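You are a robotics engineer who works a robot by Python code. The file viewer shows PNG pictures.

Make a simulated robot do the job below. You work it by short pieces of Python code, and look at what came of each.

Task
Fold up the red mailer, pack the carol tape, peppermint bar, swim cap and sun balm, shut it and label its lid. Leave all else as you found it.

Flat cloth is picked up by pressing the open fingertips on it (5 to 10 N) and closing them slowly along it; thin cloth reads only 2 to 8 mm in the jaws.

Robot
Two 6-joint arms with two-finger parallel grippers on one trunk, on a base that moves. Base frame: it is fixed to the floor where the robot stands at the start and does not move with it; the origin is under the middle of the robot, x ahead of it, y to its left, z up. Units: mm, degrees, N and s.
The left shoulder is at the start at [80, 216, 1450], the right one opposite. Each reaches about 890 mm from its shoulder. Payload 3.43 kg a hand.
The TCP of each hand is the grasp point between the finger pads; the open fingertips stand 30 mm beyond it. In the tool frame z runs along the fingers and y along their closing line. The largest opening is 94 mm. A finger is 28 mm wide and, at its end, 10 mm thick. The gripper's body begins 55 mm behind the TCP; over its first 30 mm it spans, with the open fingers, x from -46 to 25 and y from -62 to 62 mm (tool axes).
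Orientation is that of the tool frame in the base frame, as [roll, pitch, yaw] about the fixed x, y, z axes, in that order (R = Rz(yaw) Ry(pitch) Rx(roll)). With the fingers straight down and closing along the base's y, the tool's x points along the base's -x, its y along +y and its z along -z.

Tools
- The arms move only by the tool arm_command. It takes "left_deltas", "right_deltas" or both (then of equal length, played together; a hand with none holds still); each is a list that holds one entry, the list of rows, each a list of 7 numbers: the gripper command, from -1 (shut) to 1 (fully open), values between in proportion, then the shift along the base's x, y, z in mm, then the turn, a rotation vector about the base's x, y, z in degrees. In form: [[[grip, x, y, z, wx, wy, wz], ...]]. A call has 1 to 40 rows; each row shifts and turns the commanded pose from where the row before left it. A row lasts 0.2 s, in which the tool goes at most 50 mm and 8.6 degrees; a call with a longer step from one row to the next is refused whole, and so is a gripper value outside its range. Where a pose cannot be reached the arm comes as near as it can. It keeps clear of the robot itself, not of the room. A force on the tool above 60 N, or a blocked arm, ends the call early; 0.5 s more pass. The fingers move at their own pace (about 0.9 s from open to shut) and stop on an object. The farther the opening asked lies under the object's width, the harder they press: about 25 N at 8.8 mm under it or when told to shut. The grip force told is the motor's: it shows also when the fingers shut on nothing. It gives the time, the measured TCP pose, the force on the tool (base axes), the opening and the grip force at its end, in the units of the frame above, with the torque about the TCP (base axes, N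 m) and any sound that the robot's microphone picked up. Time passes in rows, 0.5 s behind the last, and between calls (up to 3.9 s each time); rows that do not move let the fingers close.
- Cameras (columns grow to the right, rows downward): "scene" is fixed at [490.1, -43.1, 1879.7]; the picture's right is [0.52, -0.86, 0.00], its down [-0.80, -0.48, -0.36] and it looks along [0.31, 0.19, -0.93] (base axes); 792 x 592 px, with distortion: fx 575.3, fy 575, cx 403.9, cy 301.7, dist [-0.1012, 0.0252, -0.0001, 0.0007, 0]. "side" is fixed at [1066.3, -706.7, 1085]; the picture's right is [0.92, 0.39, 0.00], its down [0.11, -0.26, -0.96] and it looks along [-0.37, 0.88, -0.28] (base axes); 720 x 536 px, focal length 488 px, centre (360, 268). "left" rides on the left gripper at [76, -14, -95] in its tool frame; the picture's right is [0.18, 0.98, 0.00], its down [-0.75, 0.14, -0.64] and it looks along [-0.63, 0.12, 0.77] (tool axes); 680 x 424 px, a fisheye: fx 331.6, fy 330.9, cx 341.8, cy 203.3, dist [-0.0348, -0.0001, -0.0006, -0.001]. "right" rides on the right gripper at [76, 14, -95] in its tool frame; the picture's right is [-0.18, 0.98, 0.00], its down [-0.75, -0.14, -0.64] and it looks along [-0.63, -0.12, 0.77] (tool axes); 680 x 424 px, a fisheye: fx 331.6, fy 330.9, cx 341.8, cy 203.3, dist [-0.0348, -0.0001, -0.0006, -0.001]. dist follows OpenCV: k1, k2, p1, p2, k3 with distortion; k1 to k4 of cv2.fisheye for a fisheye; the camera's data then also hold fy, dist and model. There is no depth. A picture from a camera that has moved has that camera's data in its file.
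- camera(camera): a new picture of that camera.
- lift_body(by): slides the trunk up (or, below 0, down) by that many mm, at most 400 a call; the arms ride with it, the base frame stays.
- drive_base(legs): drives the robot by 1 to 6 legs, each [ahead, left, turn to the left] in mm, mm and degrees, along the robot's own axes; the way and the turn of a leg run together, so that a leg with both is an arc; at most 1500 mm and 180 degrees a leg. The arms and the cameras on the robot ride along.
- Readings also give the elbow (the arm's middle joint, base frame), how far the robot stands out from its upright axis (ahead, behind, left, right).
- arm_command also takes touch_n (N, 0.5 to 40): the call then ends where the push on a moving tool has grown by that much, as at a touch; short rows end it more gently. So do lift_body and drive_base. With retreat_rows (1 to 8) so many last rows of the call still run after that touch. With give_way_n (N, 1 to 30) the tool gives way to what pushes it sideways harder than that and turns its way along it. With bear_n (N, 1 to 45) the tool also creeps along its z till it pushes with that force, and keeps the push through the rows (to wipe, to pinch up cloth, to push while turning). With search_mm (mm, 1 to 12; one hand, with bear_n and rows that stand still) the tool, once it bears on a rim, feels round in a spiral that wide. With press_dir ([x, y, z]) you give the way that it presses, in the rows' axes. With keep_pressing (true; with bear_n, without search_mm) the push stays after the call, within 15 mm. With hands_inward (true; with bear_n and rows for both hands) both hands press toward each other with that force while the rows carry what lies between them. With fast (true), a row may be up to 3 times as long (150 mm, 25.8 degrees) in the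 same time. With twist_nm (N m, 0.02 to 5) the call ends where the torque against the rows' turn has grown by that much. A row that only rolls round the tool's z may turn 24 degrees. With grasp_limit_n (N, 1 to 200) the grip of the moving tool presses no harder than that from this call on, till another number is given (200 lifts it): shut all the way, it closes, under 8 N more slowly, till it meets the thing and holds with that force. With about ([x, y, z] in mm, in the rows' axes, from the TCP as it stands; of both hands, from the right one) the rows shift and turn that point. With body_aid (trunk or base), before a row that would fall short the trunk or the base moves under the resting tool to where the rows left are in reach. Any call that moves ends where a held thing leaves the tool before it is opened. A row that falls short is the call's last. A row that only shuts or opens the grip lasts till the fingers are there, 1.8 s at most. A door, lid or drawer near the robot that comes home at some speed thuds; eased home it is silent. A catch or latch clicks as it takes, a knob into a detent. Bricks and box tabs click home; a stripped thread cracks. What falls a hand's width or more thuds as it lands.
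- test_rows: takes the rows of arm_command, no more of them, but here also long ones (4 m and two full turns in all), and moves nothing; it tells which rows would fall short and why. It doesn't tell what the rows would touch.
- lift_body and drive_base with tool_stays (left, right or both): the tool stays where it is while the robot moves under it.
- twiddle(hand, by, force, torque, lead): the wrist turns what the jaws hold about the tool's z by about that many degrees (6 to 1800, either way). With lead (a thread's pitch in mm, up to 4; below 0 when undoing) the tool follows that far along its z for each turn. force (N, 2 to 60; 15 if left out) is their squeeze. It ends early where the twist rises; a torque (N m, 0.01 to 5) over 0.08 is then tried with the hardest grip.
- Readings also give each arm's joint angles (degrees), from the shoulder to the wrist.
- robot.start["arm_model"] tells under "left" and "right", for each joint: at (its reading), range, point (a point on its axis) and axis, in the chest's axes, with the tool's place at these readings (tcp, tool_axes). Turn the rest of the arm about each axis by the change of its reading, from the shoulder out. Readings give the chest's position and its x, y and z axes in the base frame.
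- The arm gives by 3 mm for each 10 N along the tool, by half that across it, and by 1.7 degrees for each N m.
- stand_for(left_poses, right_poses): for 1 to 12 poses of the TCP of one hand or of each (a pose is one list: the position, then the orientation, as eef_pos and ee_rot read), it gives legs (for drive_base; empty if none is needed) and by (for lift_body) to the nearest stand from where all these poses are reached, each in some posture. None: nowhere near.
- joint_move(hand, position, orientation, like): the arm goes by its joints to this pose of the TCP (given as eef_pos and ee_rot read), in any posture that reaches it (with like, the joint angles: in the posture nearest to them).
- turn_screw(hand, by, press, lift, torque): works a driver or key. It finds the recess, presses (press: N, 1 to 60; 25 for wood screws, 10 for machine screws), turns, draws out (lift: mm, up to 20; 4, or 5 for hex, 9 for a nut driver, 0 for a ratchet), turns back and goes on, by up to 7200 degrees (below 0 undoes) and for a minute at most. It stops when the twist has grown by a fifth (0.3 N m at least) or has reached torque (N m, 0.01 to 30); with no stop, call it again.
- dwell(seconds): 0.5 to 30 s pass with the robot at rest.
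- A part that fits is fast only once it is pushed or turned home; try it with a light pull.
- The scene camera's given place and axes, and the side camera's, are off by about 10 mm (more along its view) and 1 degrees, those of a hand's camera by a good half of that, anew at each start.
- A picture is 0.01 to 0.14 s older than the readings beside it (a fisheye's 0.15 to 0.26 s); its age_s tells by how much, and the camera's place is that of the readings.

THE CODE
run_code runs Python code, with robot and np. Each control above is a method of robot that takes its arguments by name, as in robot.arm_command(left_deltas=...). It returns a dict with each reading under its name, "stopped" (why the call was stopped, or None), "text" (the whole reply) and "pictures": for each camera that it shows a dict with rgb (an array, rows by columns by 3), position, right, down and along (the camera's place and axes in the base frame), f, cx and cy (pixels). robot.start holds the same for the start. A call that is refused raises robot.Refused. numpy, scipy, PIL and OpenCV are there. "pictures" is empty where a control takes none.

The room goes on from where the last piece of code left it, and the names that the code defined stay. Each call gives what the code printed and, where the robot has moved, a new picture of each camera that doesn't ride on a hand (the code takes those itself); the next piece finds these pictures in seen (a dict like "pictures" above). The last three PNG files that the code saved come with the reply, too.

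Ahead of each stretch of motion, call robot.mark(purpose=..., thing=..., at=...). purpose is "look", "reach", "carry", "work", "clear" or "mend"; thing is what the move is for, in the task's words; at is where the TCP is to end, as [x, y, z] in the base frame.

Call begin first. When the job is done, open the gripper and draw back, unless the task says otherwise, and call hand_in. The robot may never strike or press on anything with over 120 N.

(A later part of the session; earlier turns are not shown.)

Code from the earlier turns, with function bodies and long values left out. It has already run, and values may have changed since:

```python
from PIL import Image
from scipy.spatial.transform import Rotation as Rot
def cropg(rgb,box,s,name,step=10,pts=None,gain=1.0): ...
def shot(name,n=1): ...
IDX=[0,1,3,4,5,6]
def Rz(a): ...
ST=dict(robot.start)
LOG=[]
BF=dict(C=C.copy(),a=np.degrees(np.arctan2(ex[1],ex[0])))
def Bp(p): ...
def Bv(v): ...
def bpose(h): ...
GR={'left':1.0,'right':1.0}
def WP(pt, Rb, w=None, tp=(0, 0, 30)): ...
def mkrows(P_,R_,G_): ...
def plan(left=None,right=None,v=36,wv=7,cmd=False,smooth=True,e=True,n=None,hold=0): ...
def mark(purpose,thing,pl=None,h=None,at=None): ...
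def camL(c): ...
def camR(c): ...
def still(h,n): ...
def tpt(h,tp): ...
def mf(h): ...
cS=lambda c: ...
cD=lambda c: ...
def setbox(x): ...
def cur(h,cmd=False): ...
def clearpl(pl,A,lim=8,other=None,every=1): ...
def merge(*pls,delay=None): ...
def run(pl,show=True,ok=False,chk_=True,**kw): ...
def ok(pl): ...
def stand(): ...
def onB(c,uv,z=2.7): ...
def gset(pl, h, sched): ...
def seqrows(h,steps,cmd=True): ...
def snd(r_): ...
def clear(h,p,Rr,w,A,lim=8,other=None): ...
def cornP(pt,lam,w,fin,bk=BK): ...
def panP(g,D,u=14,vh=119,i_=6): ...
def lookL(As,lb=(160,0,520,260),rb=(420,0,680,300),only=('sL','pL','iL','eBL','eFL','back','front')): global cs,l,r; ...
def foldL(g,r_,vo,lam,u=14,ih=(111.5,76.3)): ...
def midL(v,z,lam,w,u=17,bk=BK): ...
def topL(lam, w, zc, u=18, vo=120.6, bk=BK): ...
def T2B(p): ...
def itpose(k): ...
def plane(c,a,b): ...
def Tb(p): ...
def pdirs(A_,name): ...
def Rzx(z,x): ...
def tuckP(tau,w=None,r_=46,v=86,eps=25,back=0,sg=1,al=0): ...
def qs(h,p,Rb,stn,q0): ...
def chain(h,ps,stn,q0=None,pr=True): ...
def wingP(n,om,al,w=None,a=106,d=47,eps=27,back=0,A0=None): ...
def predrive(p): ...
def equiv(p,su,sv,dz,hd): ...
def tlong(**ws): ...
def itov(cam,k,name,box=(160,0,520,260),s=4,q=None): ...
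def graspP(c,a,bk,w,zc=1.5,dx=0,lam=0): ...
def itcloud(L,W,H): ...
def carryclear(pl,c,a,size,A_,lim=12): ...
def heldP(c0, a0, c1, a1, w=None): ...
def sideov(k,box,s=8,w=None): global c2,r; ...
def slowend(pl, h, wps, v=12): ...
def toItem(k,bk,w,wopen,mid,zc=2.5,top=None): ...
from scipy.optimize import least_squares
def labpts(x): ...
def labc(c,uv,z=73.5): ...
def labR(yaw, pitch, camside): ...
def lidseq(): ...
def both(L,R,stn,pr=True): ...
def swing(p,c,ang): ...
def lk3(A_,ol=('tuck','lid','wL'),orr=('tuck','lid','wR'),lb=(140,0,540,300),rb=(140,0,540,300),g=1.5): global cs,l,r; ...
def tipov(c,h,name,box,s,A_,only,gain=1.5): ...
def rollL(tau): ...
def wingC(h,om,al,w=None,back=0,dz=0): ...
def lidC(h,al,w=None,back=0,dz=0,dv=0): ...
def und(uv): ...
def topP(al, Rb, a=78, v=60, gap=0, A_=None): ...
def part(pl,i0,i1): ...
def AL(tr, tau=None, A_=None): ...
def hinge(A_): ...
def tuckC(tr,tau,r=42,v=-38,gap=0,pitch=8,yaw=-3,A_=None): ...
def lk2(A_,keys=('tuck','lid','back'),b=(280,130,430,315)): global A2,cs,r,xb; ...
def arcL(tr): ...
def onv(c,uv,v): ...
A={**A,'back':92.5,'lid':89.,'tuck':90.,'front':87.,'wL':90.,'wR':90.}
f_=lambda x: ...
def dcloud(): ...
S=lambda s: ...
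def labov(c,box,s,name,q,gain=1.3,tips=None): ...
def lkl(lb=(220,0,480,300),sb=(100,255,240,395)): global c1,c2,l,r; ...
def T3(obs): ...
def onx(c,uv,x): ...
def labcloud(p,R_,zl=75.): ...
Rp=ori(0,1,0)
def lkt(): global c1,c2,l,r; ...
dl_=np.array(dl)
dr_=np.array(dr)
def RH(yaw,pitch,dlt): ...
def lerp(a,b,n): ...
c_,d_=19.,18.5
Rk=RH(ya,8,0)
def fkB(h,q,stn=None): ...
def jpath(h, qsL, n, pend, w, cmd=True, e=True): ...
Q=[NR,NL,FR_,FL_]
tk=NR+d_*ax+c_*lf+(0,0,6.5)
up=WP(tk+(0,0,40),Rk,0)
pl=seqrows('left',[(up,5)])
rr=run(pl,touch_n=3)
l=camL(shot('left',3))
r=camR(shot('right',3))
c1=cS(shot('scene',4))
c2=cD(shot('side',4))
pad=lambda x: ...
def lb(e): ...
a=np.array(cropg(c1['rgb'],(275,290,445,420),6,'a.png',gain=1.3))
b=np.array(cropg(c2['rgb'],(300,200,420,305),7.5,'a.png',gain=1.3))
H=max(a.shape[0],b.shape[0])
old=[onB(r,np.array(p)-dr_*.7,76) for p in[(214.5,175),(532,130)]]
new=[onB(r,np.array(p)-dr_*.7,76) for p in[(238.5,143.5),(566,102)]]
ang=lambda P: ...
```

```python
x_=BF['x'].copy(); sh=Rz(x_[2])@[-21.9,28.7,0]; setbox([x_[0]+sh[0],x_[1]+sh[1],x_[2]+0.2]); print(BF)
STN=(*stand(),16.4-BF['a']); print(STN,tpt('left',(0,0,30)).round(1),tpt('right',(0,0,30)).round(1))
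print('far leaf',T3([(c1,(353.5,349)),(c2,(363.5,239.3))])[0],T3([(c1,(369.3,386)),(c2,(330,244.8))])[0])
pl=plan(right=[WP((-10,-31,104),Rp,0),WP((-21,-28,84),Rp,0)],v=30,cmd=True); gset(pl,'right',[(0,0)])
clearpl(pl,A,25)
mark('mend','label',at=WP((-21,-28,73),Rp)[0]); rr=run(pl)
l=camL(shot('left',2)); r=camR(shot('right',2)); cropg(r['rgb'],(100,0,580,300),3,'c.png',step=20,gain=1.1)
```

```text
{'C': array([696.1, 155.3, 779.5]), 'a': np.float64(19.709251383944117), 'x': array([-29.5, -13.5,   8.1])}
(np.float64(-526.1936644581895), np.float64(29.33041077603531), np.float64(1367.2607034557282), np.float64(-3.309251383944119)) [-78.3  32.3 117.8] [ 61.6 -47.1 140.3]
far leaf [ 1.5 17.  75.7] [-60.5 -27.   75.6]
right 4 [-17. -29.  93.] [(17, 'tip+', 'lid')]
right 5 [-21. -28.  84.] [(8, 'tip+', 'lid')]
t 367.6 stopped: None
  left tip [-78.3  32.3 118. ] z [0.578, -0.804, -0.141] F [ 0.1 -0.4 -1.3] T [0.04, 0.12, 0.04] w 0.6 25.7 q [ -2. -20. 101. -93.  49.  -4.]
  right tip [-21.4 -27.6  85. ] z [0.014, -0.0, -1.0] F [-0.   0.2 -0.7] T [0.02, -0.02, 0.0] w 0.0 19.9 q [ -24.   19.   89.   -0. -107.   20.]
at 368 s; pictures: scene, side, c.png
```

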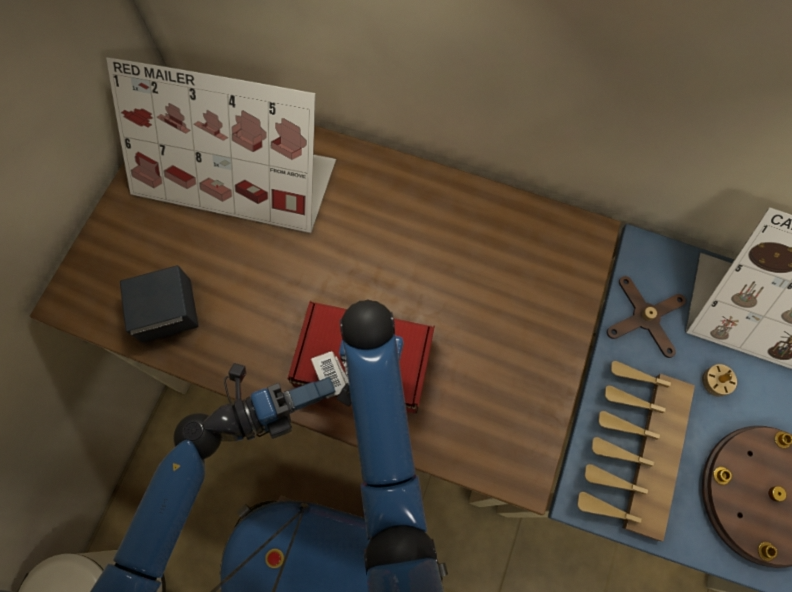

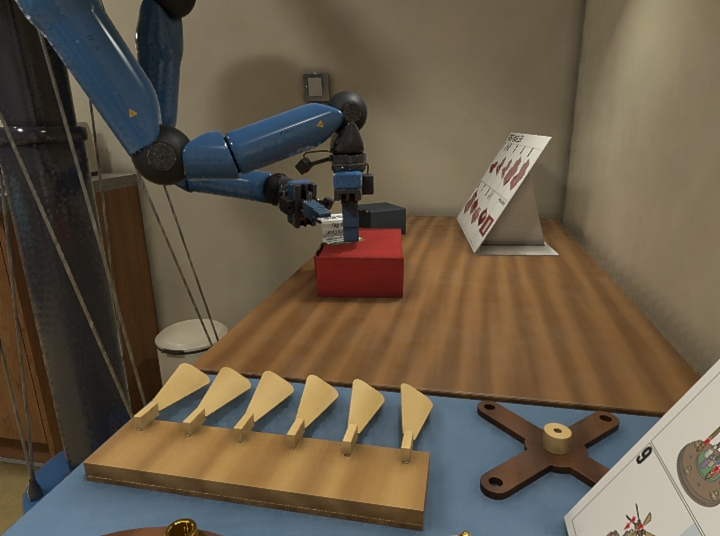

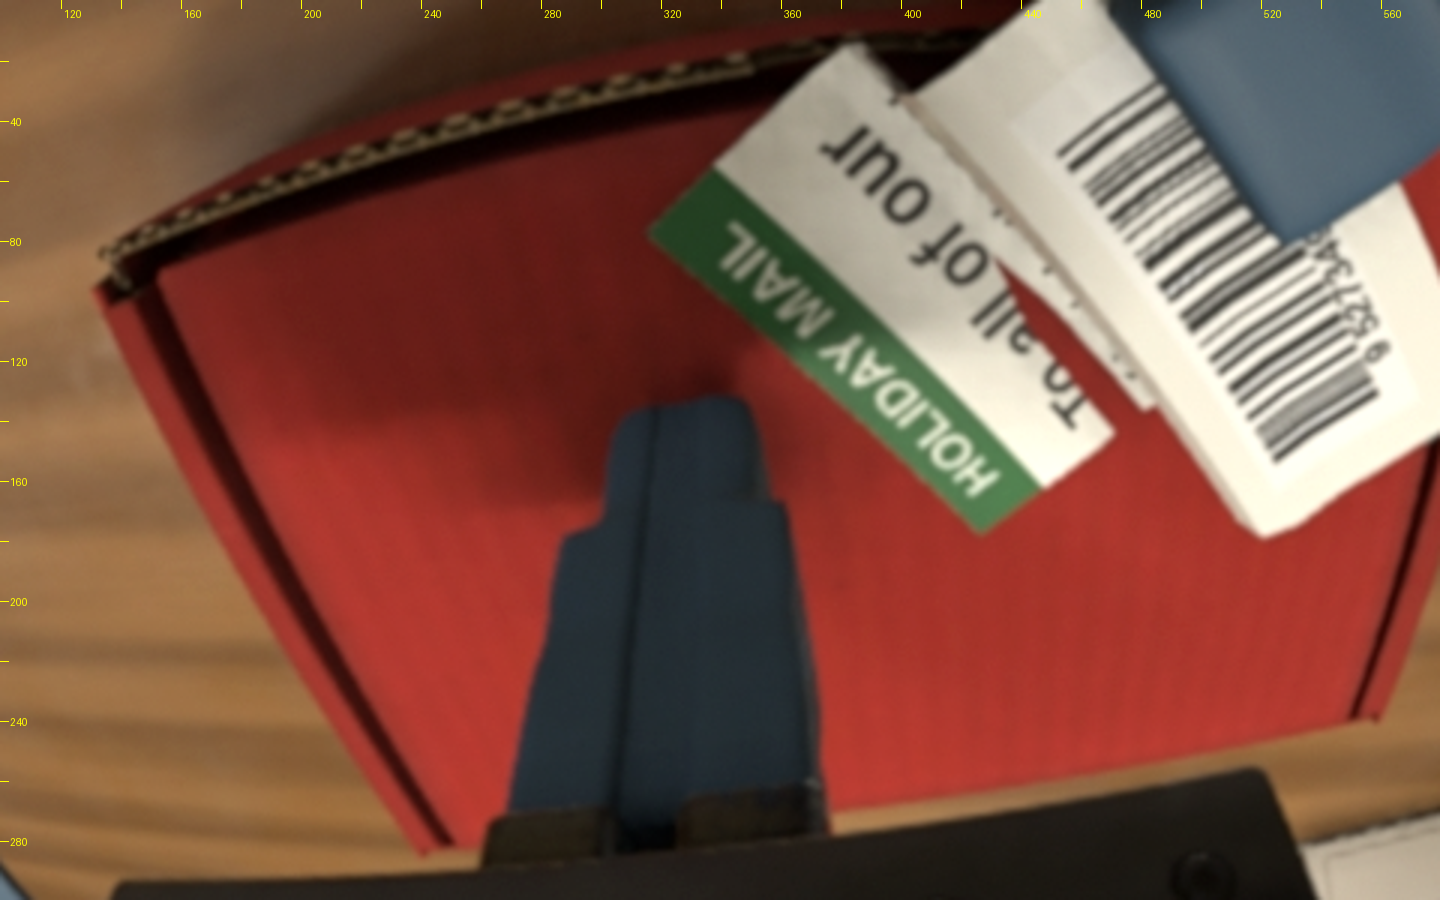

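```python
pl=seqrows('right',[(WP((-21,-28,77),Rp,0),2),(WP((-21,-28,70),Rp,0),4),(WP((-21,-28,70),Rp,0),3)])
pl['rows']['left']=still('left',len(pl['rows']['right']))
rr=run(pl,touch_n=12); print(snd(rr),mf('left').round(1),mf('right').round(1))
l=camL(shot('left',2)); r=camR(shot('right',2)); c2=cD(shot('side',3)); cropg(r['rgb'],(100,0,580,300),3,'c.png',step=20,gain=1.1); cropg(c2['rgb'],(300,200,420,305),8,'a.png',gain=1.3)
```

```text
t 369.6 stopped: None
  left tip [-79.1  32.2 118.4] z [0.579, -0.804, -0.134] F [-0.5  0.2  0.3] T [0.01, 0.03, 0.01] w 0.6 24.8 q [ -2. -20. 101. -93.  49.  -4.]
  right tip [-21.2 -26.7  73.1] z [0.021, 0.002, -1.0] F [-1.   1.3  6.6] T [0.03, -0.07, 0.02] w 0.0 19.5 q [ -24.   18.   88.   -0. -105.   20.]
[] [0.1 0.4 0.3] [-1.8  0.9  6.7]
at 370 s; pictures: scene, side, c.png, a.png
```

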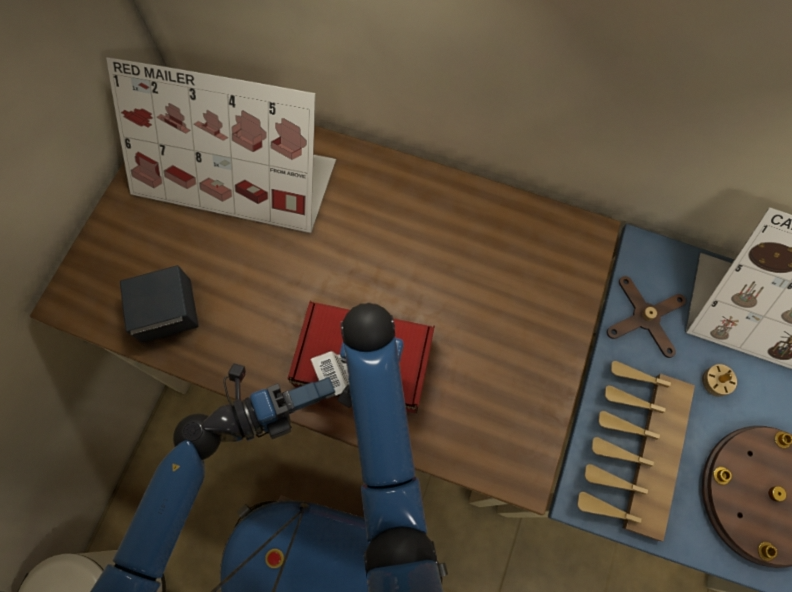

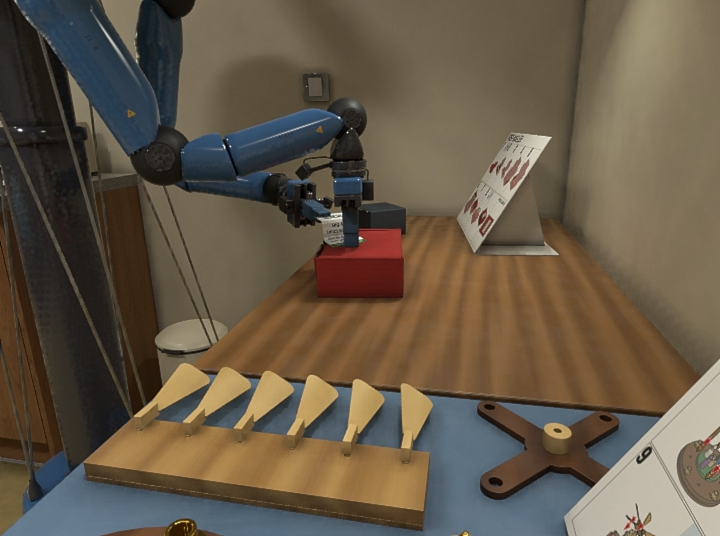

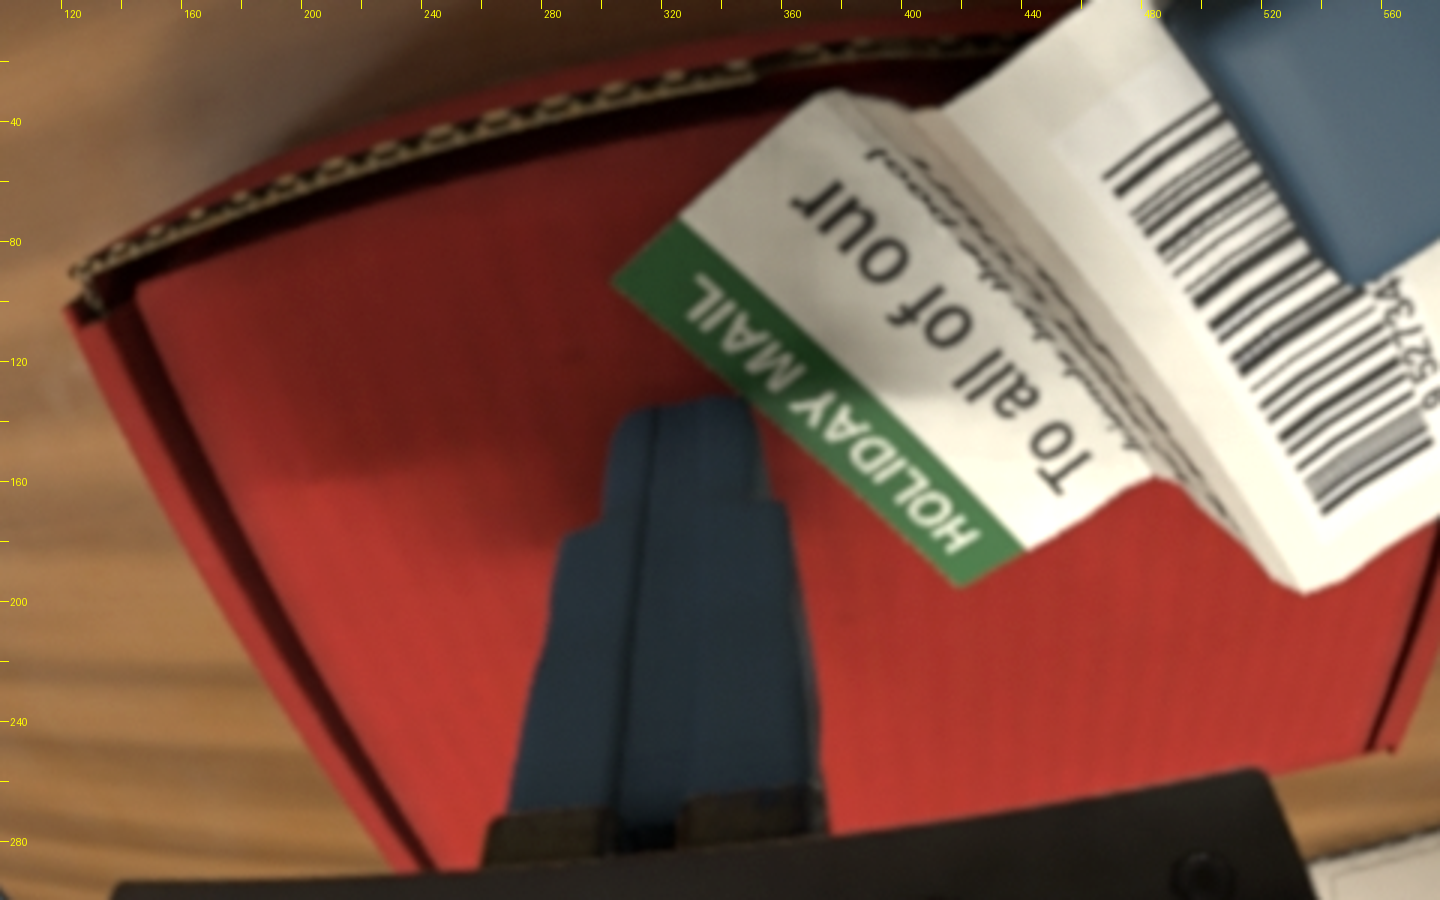

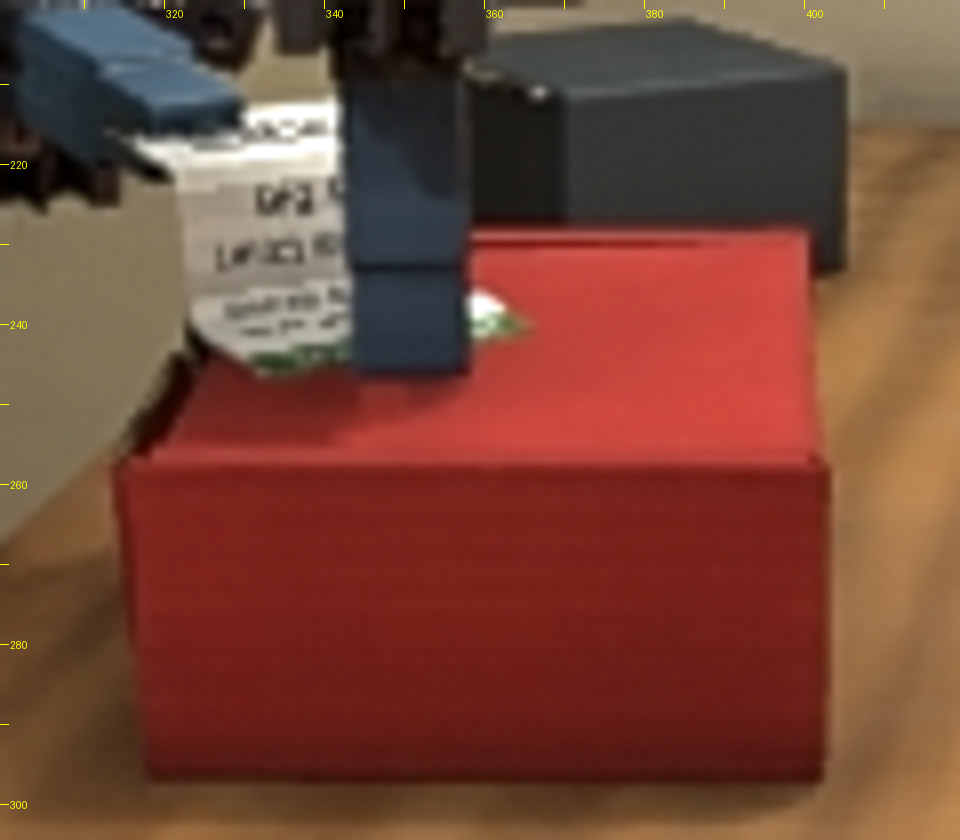

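```python
STN=(*stand(),16.4-BF['a']); q0=np.array(ST['left_joint angles'],float)
print(fkB('left',q0)[0].round(1),bpose('left')[0].round(1))
Rl=RH(0,9,0); tl=np.array([-59+d_+2.5,-56.7+c_,90.5]); lay=WP(tl,Rl); ab=WP(tl+(-2,0,38),Rl,0)
qab,e=qs('left',ab[0],ab[1],STN,[-55,0,0,85,-83,-55,0])
Rm=RH(-30,8.5,0); m1=WP((-108,22,148),RH(-45,8,0)); qm1,e1=qs('left',m1[0],m1[1],STN,q0); qm1[4]=-92; qm1[6]=-3
qc1=q0+0.3*(qab-q0); qc2=q0+0.65*(qab-q0)
def shiftq(q,d):   # the same wrist angles, the arm's first three joints shifted so that the tool moves by about d
    p,R_=fkB('left',q); f=lambda x:fkB('left',np.r_[x[0],x[1],0,x[2],q[4:]])[0]-(p+d)
    x=least_squares(f,q[[0,1,3]]).x; return np.r_[x[0],x[1],0,x[2],q[4:]]
qc1=shiftq(qc1,np.array([-62,12,34.])); qc2=shiftq(qc2,np.array([-55,10,14.]))
GR['left']=-1.
pL=jpath('left',[q0,qc1,qc2,qab],13,ab,None,cmd=False); print(pL['L'])
for p,R_,q in zip(*pL['sm']['left'][:2],pL['q']): print((p+30*R_[:,2]).round(0),R_[:,2].round(2),R_[:,0].round(2),q[IDX].round(0))
pR=plan(right=[WP((-17,-28,92),Rp,0),WP((15,-22,140),Rp,30),WP((39,-17.7,150),Rp,30)],cmd=True,v=32)
pl=merge(pL,pR,delay={'right':2}); print({h:len(x) for h,x in pl['rows'].items()},len(pR['rows']['right']),ok(pl))
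for i in range(len(pl['sm']['right'][0])): print(i,(pl['sm']['right'][0][i]+30*Rp[:,2]).round(0),end=' | ')
clearpl(pl,None,25)
for bk,lf_ in((20,0),(30,0),(40,0),(30,30),(60,80)):
    P_=np.array(list(pl['sm']['left'][0])+[lay[0],lay[0],lay[0]+(-20,0,11),lay[0]+(-bk,lf_,14)]); R_=np.array(list(pl['sm']['left'][1])+[Rl]*4)
    n=len(P_)-1; Pr=list(pl['sm']['right'][0]); Pr=Pr+[WP((39,-17.7,105),Rp)[0]]+[WP((39,-17.7,72),Rp)[0]]*3
    print(bk,lf_,robot.test_rows(left_deltas=[mkrows(P_,R_,[0]*(n+1))],right_deltas=[mkrows(np.array(Pr),np.array([Rp]*(n+1)),[GR['right']]*(n+1))])['text'][:160])
```

```text
[-96.5  56.8 122.3] [-96.5  56.3 122.4]
7.841688281179881
[-79.  32. 118.] [ 0.6 -0.8 -0.1] [ 0.8  0.6 -0. ] [ -2. -20. 101. -93.  49.  -4.]
[-77.  28. 123.] [ 0.6 -0.8 -0.1] [0.8 0.6 0. ] [ -4. -20. 102. -93.  44.  -4.]
[-71.  20. 133.] [ 0.7 -0.7 -0.1] [0.7 0.7 0. ] [-10. -21. 104. -92.  34.  -4.]
[-63.  13. 140.] [ 0.7 -0.7 -0.1] [0.7 0.7 0. ] [-16. -22. 105. -90.  24.  -3.]
[-55.   8. 144.] [ 0.8 -0.6 -0.1] [0.6 0.8 0. ] [-21. -21. 105. -89.  13.  -3.]
[-48.   2. 146.] [ 0.8 -0.5 -0.1] [0.6 0.8 0. ] [-27. -20. 105. -88.   3.  -3.]
[-41.  -3. 146.] [ 0.9 -0.5 -0.1] [0.5 0.9 0. ] [-32. -19. 104. -87.  -6.  -3.]
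[-35.  -9. 144.] [ 0.9 -0.4 -0.1] [ 0.4  0.9 -0. ] [-36. -17. 102. -86. -16.  -2.]
[-32. -14. 141.] [ 0.9 -0.3 -0.1] [ 0.3  0.9 -0. ] [-41. -15. 100. -85. -25.  -2.]
[-30. -20. 137.] [ 1.  -0.2 -0.1] [ 0.2  1.  -0. ] [-45. -13.  98. -84. -34.  -2.]
[-31. -26. 134.] [ 1.  -0.2 -0.1] [ 0.2  1.  -0. ] [-49. -10.  96. -83. -43.  -1.]
[-34. -32. 131.] [ 1.  -0.1 -0.1] [ 0.1  1.  -0. ] [-53.  -7.  93. -83. -51.  -1.]
[-38. -36. 129.] [ 1.  -0.  -0.1] [ 0.  1. -0.] [-55.  -5.  92. -82. -57.  -1.]
[-40. -38. 129.] [ 1.   0.  -0.2] [ 0.  1. -0.] [-56.  -4.  91. -82. -59.  -1.]
{'left': 13, 'right': 13} 5 True
0 [-21. -28.  70.] | 1 [-21. -28.  70.] | 2 [-21. -28.  70.] | 3 [-19. -28.  84.] | 4 [ -8. -27. 113.] | 5 [ 12. -23. 138.] | 6 [ 30. -19. 147.] | 7 [ 39. -18. 150.] | 8 [ 39. -18. 150.] | 9 [ 39. -18. 150.] | 10 [ 39. -18. 150.] | 11 [ 39. -18. 150.] | 12 [ 39. -18. 150.] | 13 [ 39. -18. 150.] | left 2 [-71.  20. 133.] [(16, 'tip+', 'other.body')]
left 3 [-63.  13. 140.] [(17, 'tip+', 'other.body')]
right 2 [-21. -28.  70.] [(16, 'body', 'other.tip+')]
right 3 [-19. -28.  84.] [(17, 'body', 'other.tip+')]
20 0 every row is in reach
30 0 left hand would fall short: row 17 (row 17: the arm would meet the robot's body; short by 5.0 mm and 0.0 degrees; no clear posture reaches the last pose from he
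40 0 left hand would fall short: row 17 (row 17: the arm would meet the robot's body; short by 15.0 mm and 0.0 degrees; no clear posture reaches the last pose from h
30 30 every row is in reach
60 80 every row is in reach
at 370 s; pictures: scene, side
```

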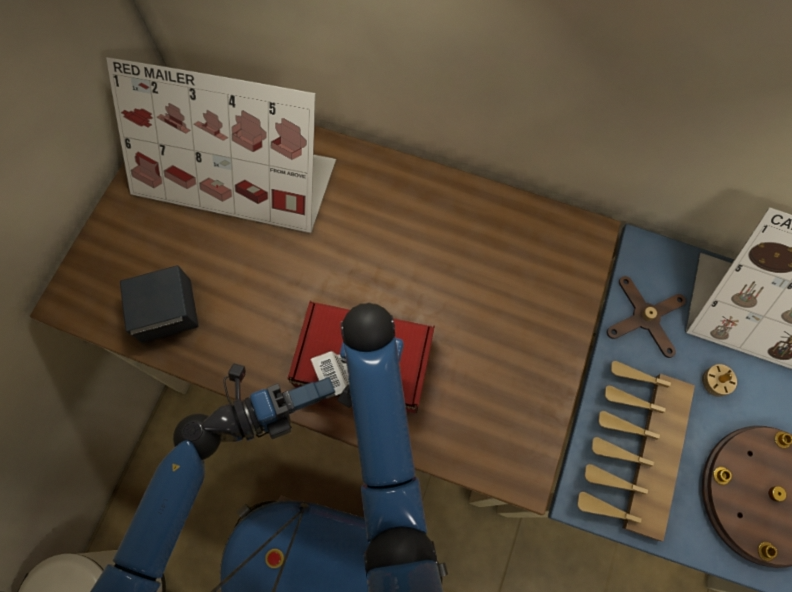

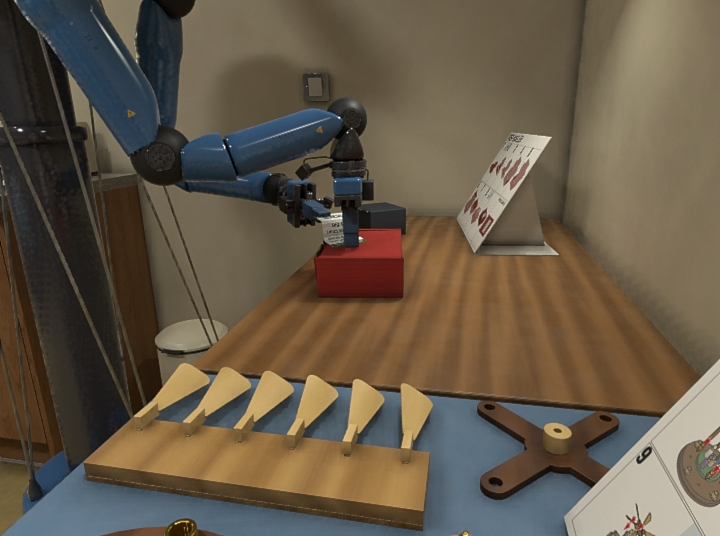

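```python
pl=merge(pL,pR,delay={'left':2}); clearpl(pl,None,25); print(ok(pl))
mark('mend','label',pl,'left'); rr=run(pl); print(snd(rr))
lkt()
```

```text
True
t 373.1 stopped: None
  left tip [-40.2 -37.3 128. ] z [0.987, -0.0, -0.163] F [-0.7  0.2 -0.7] T [-0.04, -0.02, -0.01] w 0.6 24.2 q [-56.  -5.  91. -81. -60.  -2.]
  right tip [ 38.5 -16.  150.5] z [0.016, 0.002, -1.0] F [-0.2  0.2 -0.4] T [0.01, -0.0, -0.02] w 30.2 0.1 q [ -23.   31.   82.   -0. -112.   19.]
[]
at 373 s; pictures: scene, side, a.png, b.png, c.png
```

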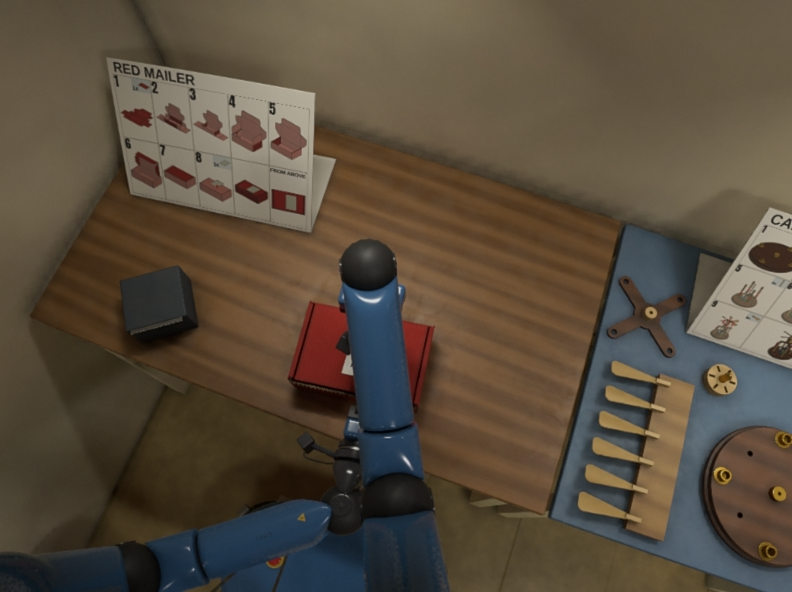

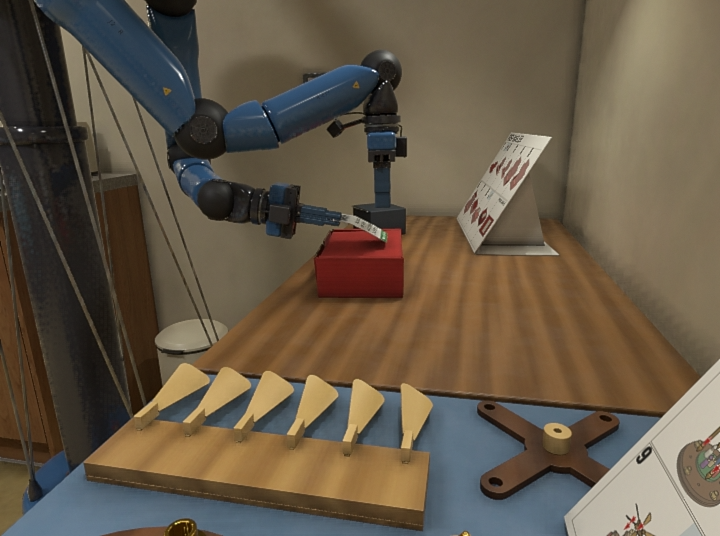

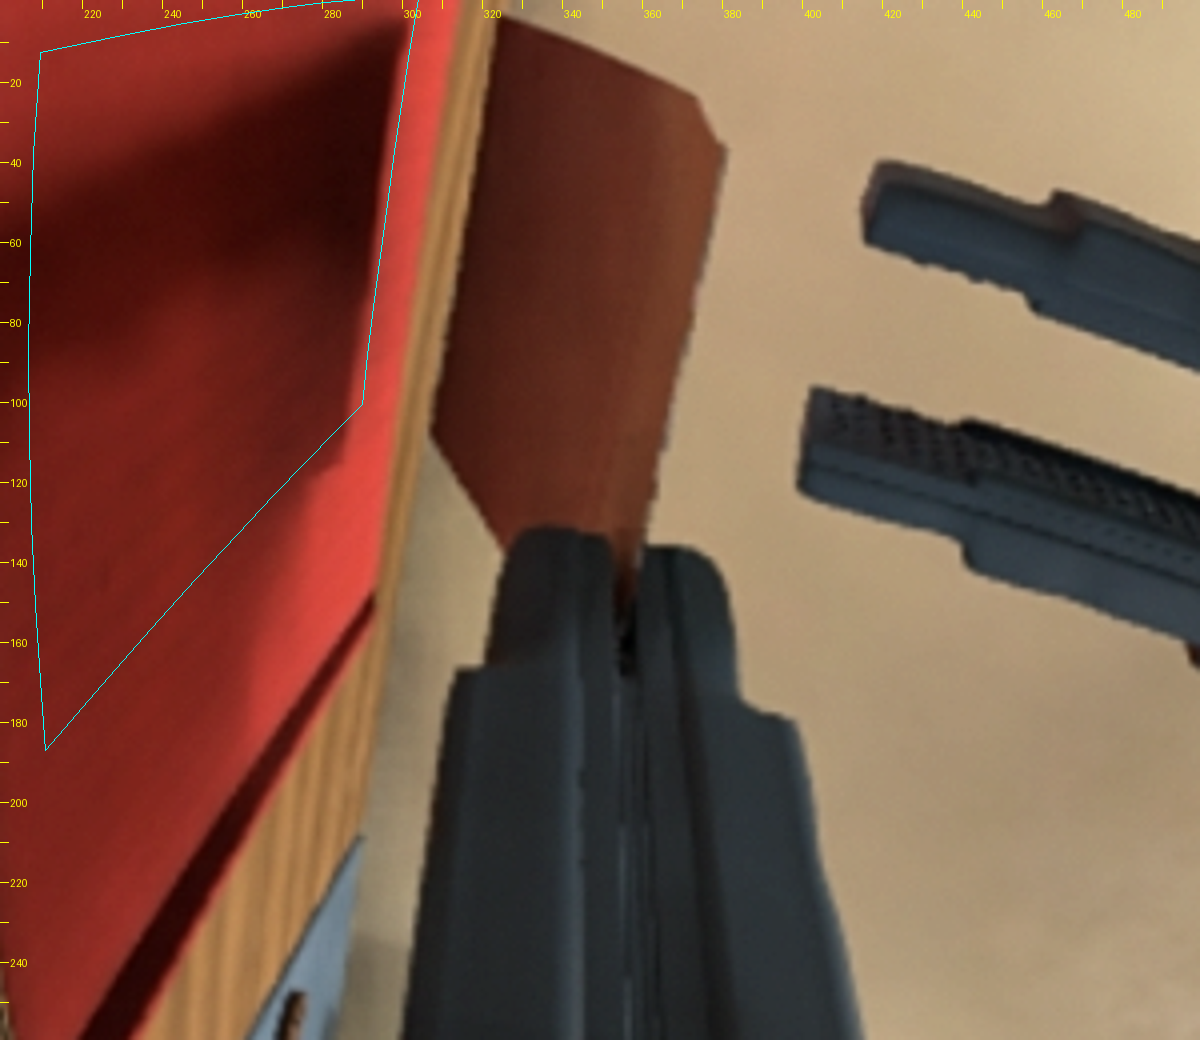

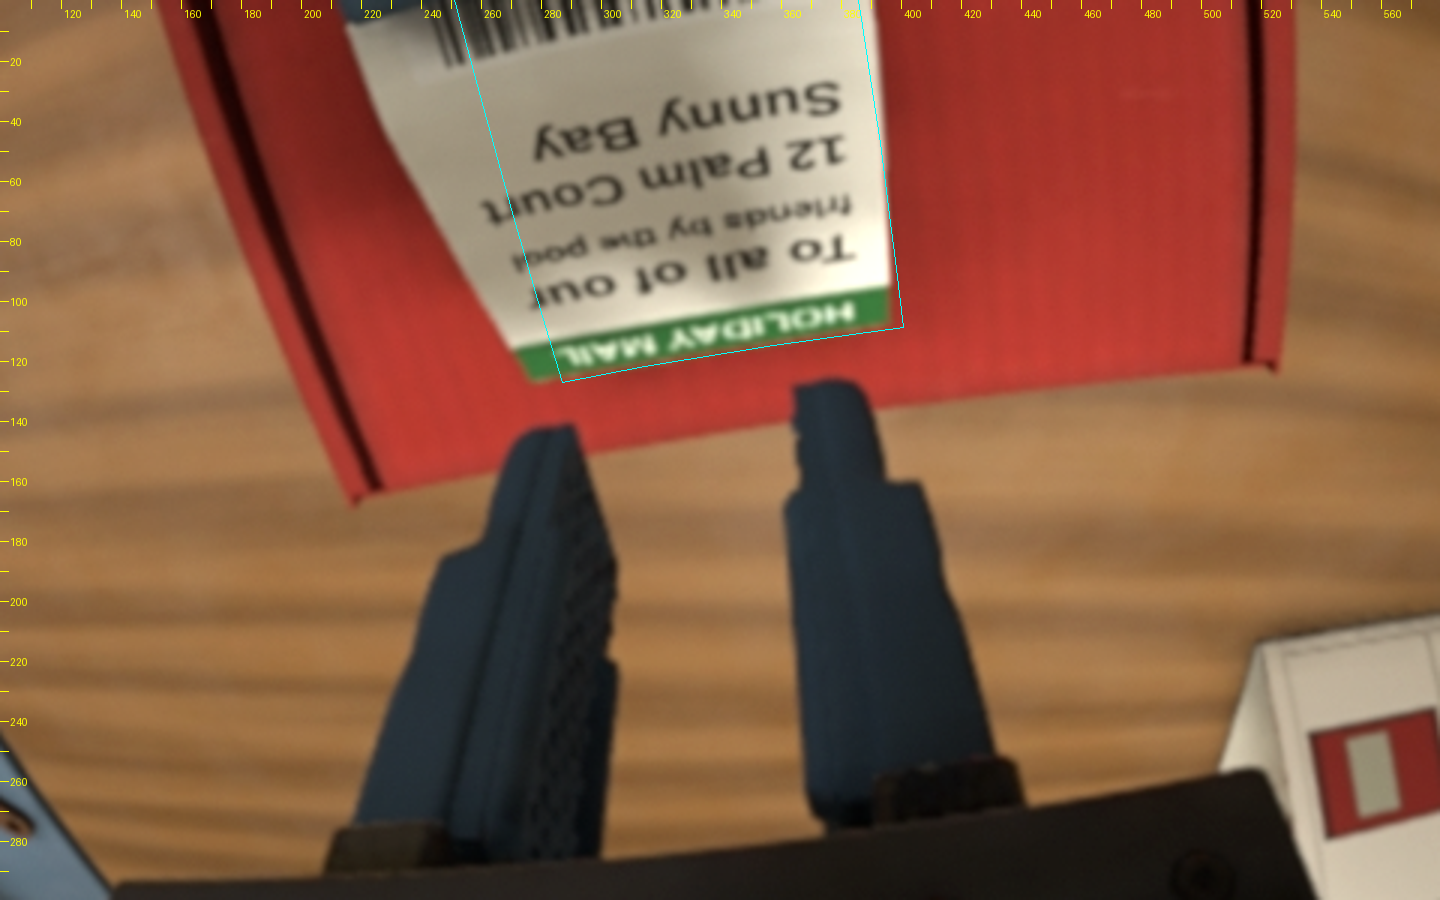

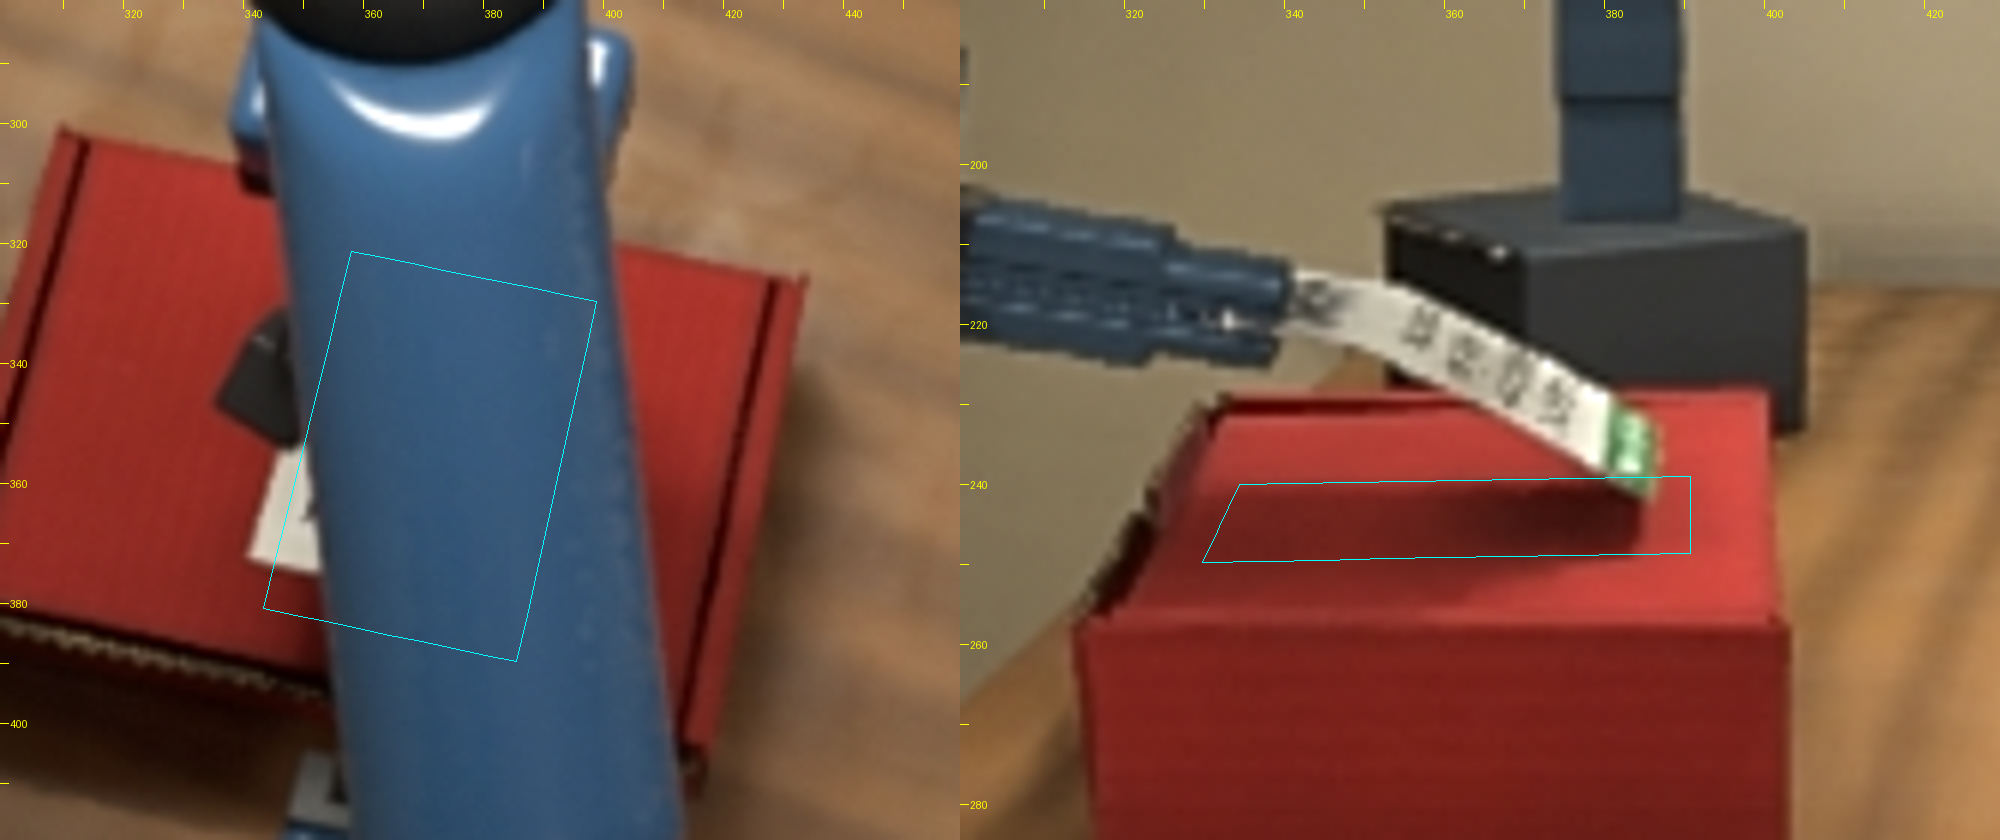

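```python
R_=lambda p,k=.85:np.array(p,float)-dr_*k; L_=lambda p,k=.7:np.array(p,float)-dl_*k
print('FR',T3([(r,R_((276,127))),(c2,(385.5,242))]),T3([(r,R_((276,127))),(l,L_((307.5,107)))]))
print('FL',T3([(r,R_((396.5,106))),(c2,(386.5,232))]),T3([(r,R_((396.5,106))),(l,L_((324,3)))]))
print('NL',T3([(l,L_((381,37))),(c1,(340.5,372))]))
print('box back corners',[onB(r,R_(p,.7),76).round(1) for p in[(217.5,168),(525,123.5)]])
print('right edge near leaf',onB(r,R_((215.5,9)),128).round(1),onB(r,R_((226,38)),125).round(1),'left edge',onB(r,R_((391,2)),127).round(1),onB(r,R_((393,25)),124).round(1))
print(cur('left',True)[0]+30*cur('left',True)[1][:,2],bpose('left')[1].round(4).tolist())
```

```text
FR (array([ 46.2, -56.4,  87.9]), [[-0.1, -0.2], [0.1, -0.0]]) (array([ 46.7, -54.8,  88.2]), [[2.4, 0.2], [-0.3, 2.2]])
FL (array([46.2, 20.8, 89.1]), [[0.5, 1.9], [-0.5, 0.3]]) (array([45.2, 21.3, 88.7]), [[1.1, 0.1], [-0.4, 0.9]])
NL (array([-56.6,  21.3, 132.3]), [[0.3, -0.6], [0.1, 0.0]])
box back corners [array([  75.4, -115.3,   76. ]), array([ 74.7, 119.9,  76. ])]
right edge near leaf [-38.7 -56.3 128. ] [-22.9 -56.5 125. ] left edge [-24.3  19.8 127. ] [-12.7  19.6 124. ]
[-40.  -37.7 128.5] [[0.0002, 0.1633, 0.9866], [1.0, -0.0, -0.0002], [0.0, 0.9866, -0.1633]]
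at 373 s; pictures: none, as the robot has not moved
```

```python
vL=-36.3; vC=-16.2; Rl=RH(0,16,0)
wl=[WP((-32,vL,116),RH(0,10.5,0),0),WP((-36,vL,102),RH(0,13.5,0),0),WP((-39.3,vL,87.5),Rl,0)]
pL=plan(left=wl,v=9,cmd=True,hold=2); gset(pL,'left',[(0,0)])
pR=plan(right=[WP((36,vC,88),Rp,30)],cmd=True,n=len(pL['rows']['left'])-2,hold=2)
pl=merge(pL,pR); print({h:len(x) for h,x in pl['rows'].items()}); clearpl(pl,A,9); print(ok(pl))
# the later steps: right presses, left opens and leaves
def cat(pl,**ext):
    rows={}
    for h in('left','right'):
        P_=np.array(list(pl['sm'][h][0])+[x[0] for x in ext[h]]); Rr=np.array(list(pl['sm'][h][1])+[x[1] for x in ext[h]]); rows[h+'_deltas']=[mkrows(P_,Rr,[0]*len(P_))]
    return robot.test_rows(**rows)['text'][:200]
t0=np.array([-39.3,vL,87.5]); yv=Rl[:,1]; o1=t0+9*yv; o2=o1-27*Rl[:,2]
print(cat(pl,left=[WP(t0,Rl),WP(o1,Rl),WP(o2,Rl),WP(o2+(-15,60,15),Rl),WP((-100,170,140),Rl)],right=[WP((36,vC,71),Rp)]*5))
for t_,w_ in((t0,0),(o1,18),(o2,18)): print(clear('left',*WP(t_,Rl)[:2],w_,A,20,('right',*WP((36,vC,74),Rp)[:2],30))[:4])
```

```text
{'left': 9, 'right': 9}
left 5 [-38. -36.  96.] [(8, 'tip-', 'lid')]
left 6 [-39. -36.  90.] [(3, 'tip-', 'lid'), (7, 'fing-', 'front'), (8, 'fing-', 'tuck')]
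left 7 [-39. -36.  88.] [(1, 'tip-', 'lid'), (5, 'fing-', 'front'), (6, 'fing-', 'tuck')]
left 8 [-39. -36.  88.] [(1, 'tip-', 'lid'), (5, 'fing-', 'front'), (6, 'fing-', 'tuck')]
left 9 [-39. -36.  88.] [(1, 'tip-', 'lid'), (5, 'fing-', 'front'), (6, 'fing-', 'tuck')]
True
every row is in reach
[(1, 'tip-', 'lid'), (5, 'fing-', 'front'), (6, 'fing-', 'tuck')]
[(3, 'tip-', 'lid'), (8, 'fing-', 'front'), (9, 'fing-', 'tuck')]
[(11, 'tip-', 'lid'), (13, 'tip-', 'front'), (14, 'tip-', 'tuck')]
at 373 s; pictures: scene, side
```

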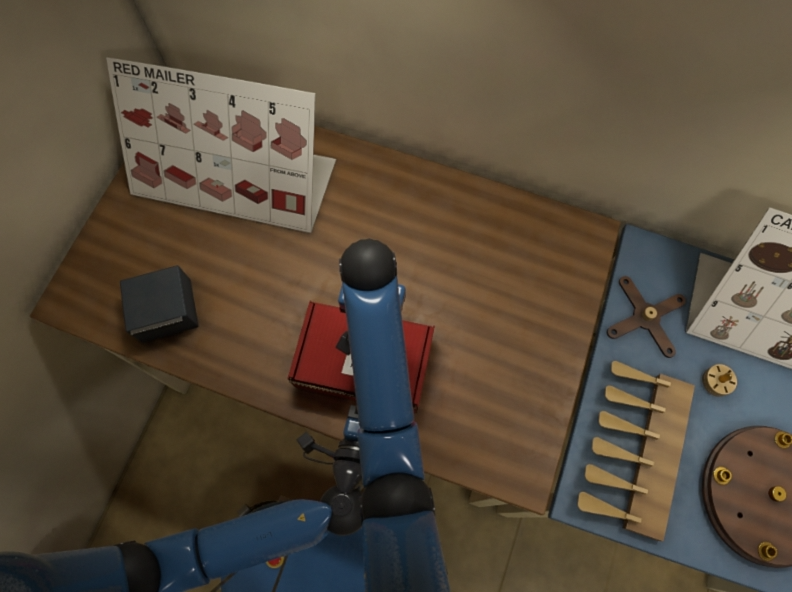

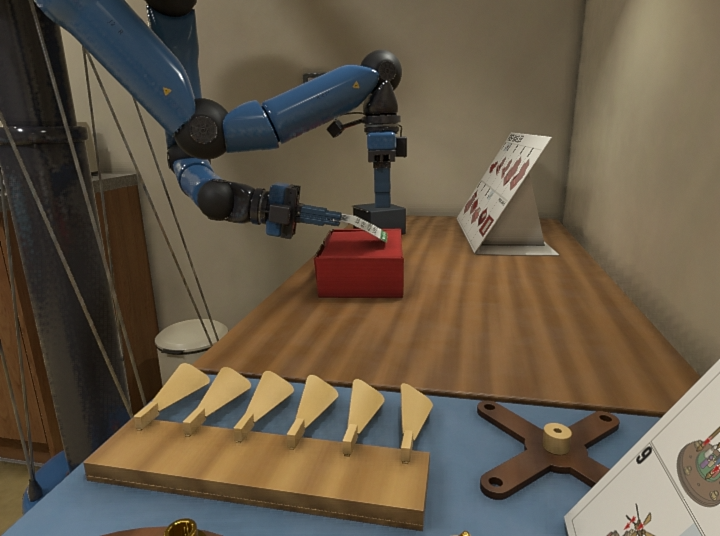

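```python
wl[-1]=WP((-39.2,vL,89),Rl,0)
pL=plan(left=wl,v=9,cmd=True,hold=2); gset(pL,'left',[(0,0)])
pR=plan(right=[WP((36,vC,88),Rp,30)],cmd=True,n=len(pL['rows']['left'])-2,hold=2)
pl=merge(pL,pR); mark('carry','label',pl,'left'); rr=run(pl); print(snd(rr),mf('left').round(1),mf('right').round(1))
lkt()
```

```text
t 374.7 stopped: None
  left tip [-38.4 -35.   88.7] z [0.96, 0.001, -0.279] F [-0.1  0.   0.2] T [0.01, -0.03, 0.01] w 0.6 24.4 q [-55.  -4.  88. -75. -58.  -3.]
  right tip [ 35.8 -15.5  89.5] z [0.016, 0.002, -1.0] F [-0.6 -0.1  1.3] T [-0.01, -0.01, 0.01] w 30.2 0.0 q [ -23.   28.   75.   -0. -102.   20.]
[] [-0.   0.1  0.1] [ 0.4 -0.1 -0. ]
at 375 s; pictures: scene, side, a.png, b.png, c.png
```

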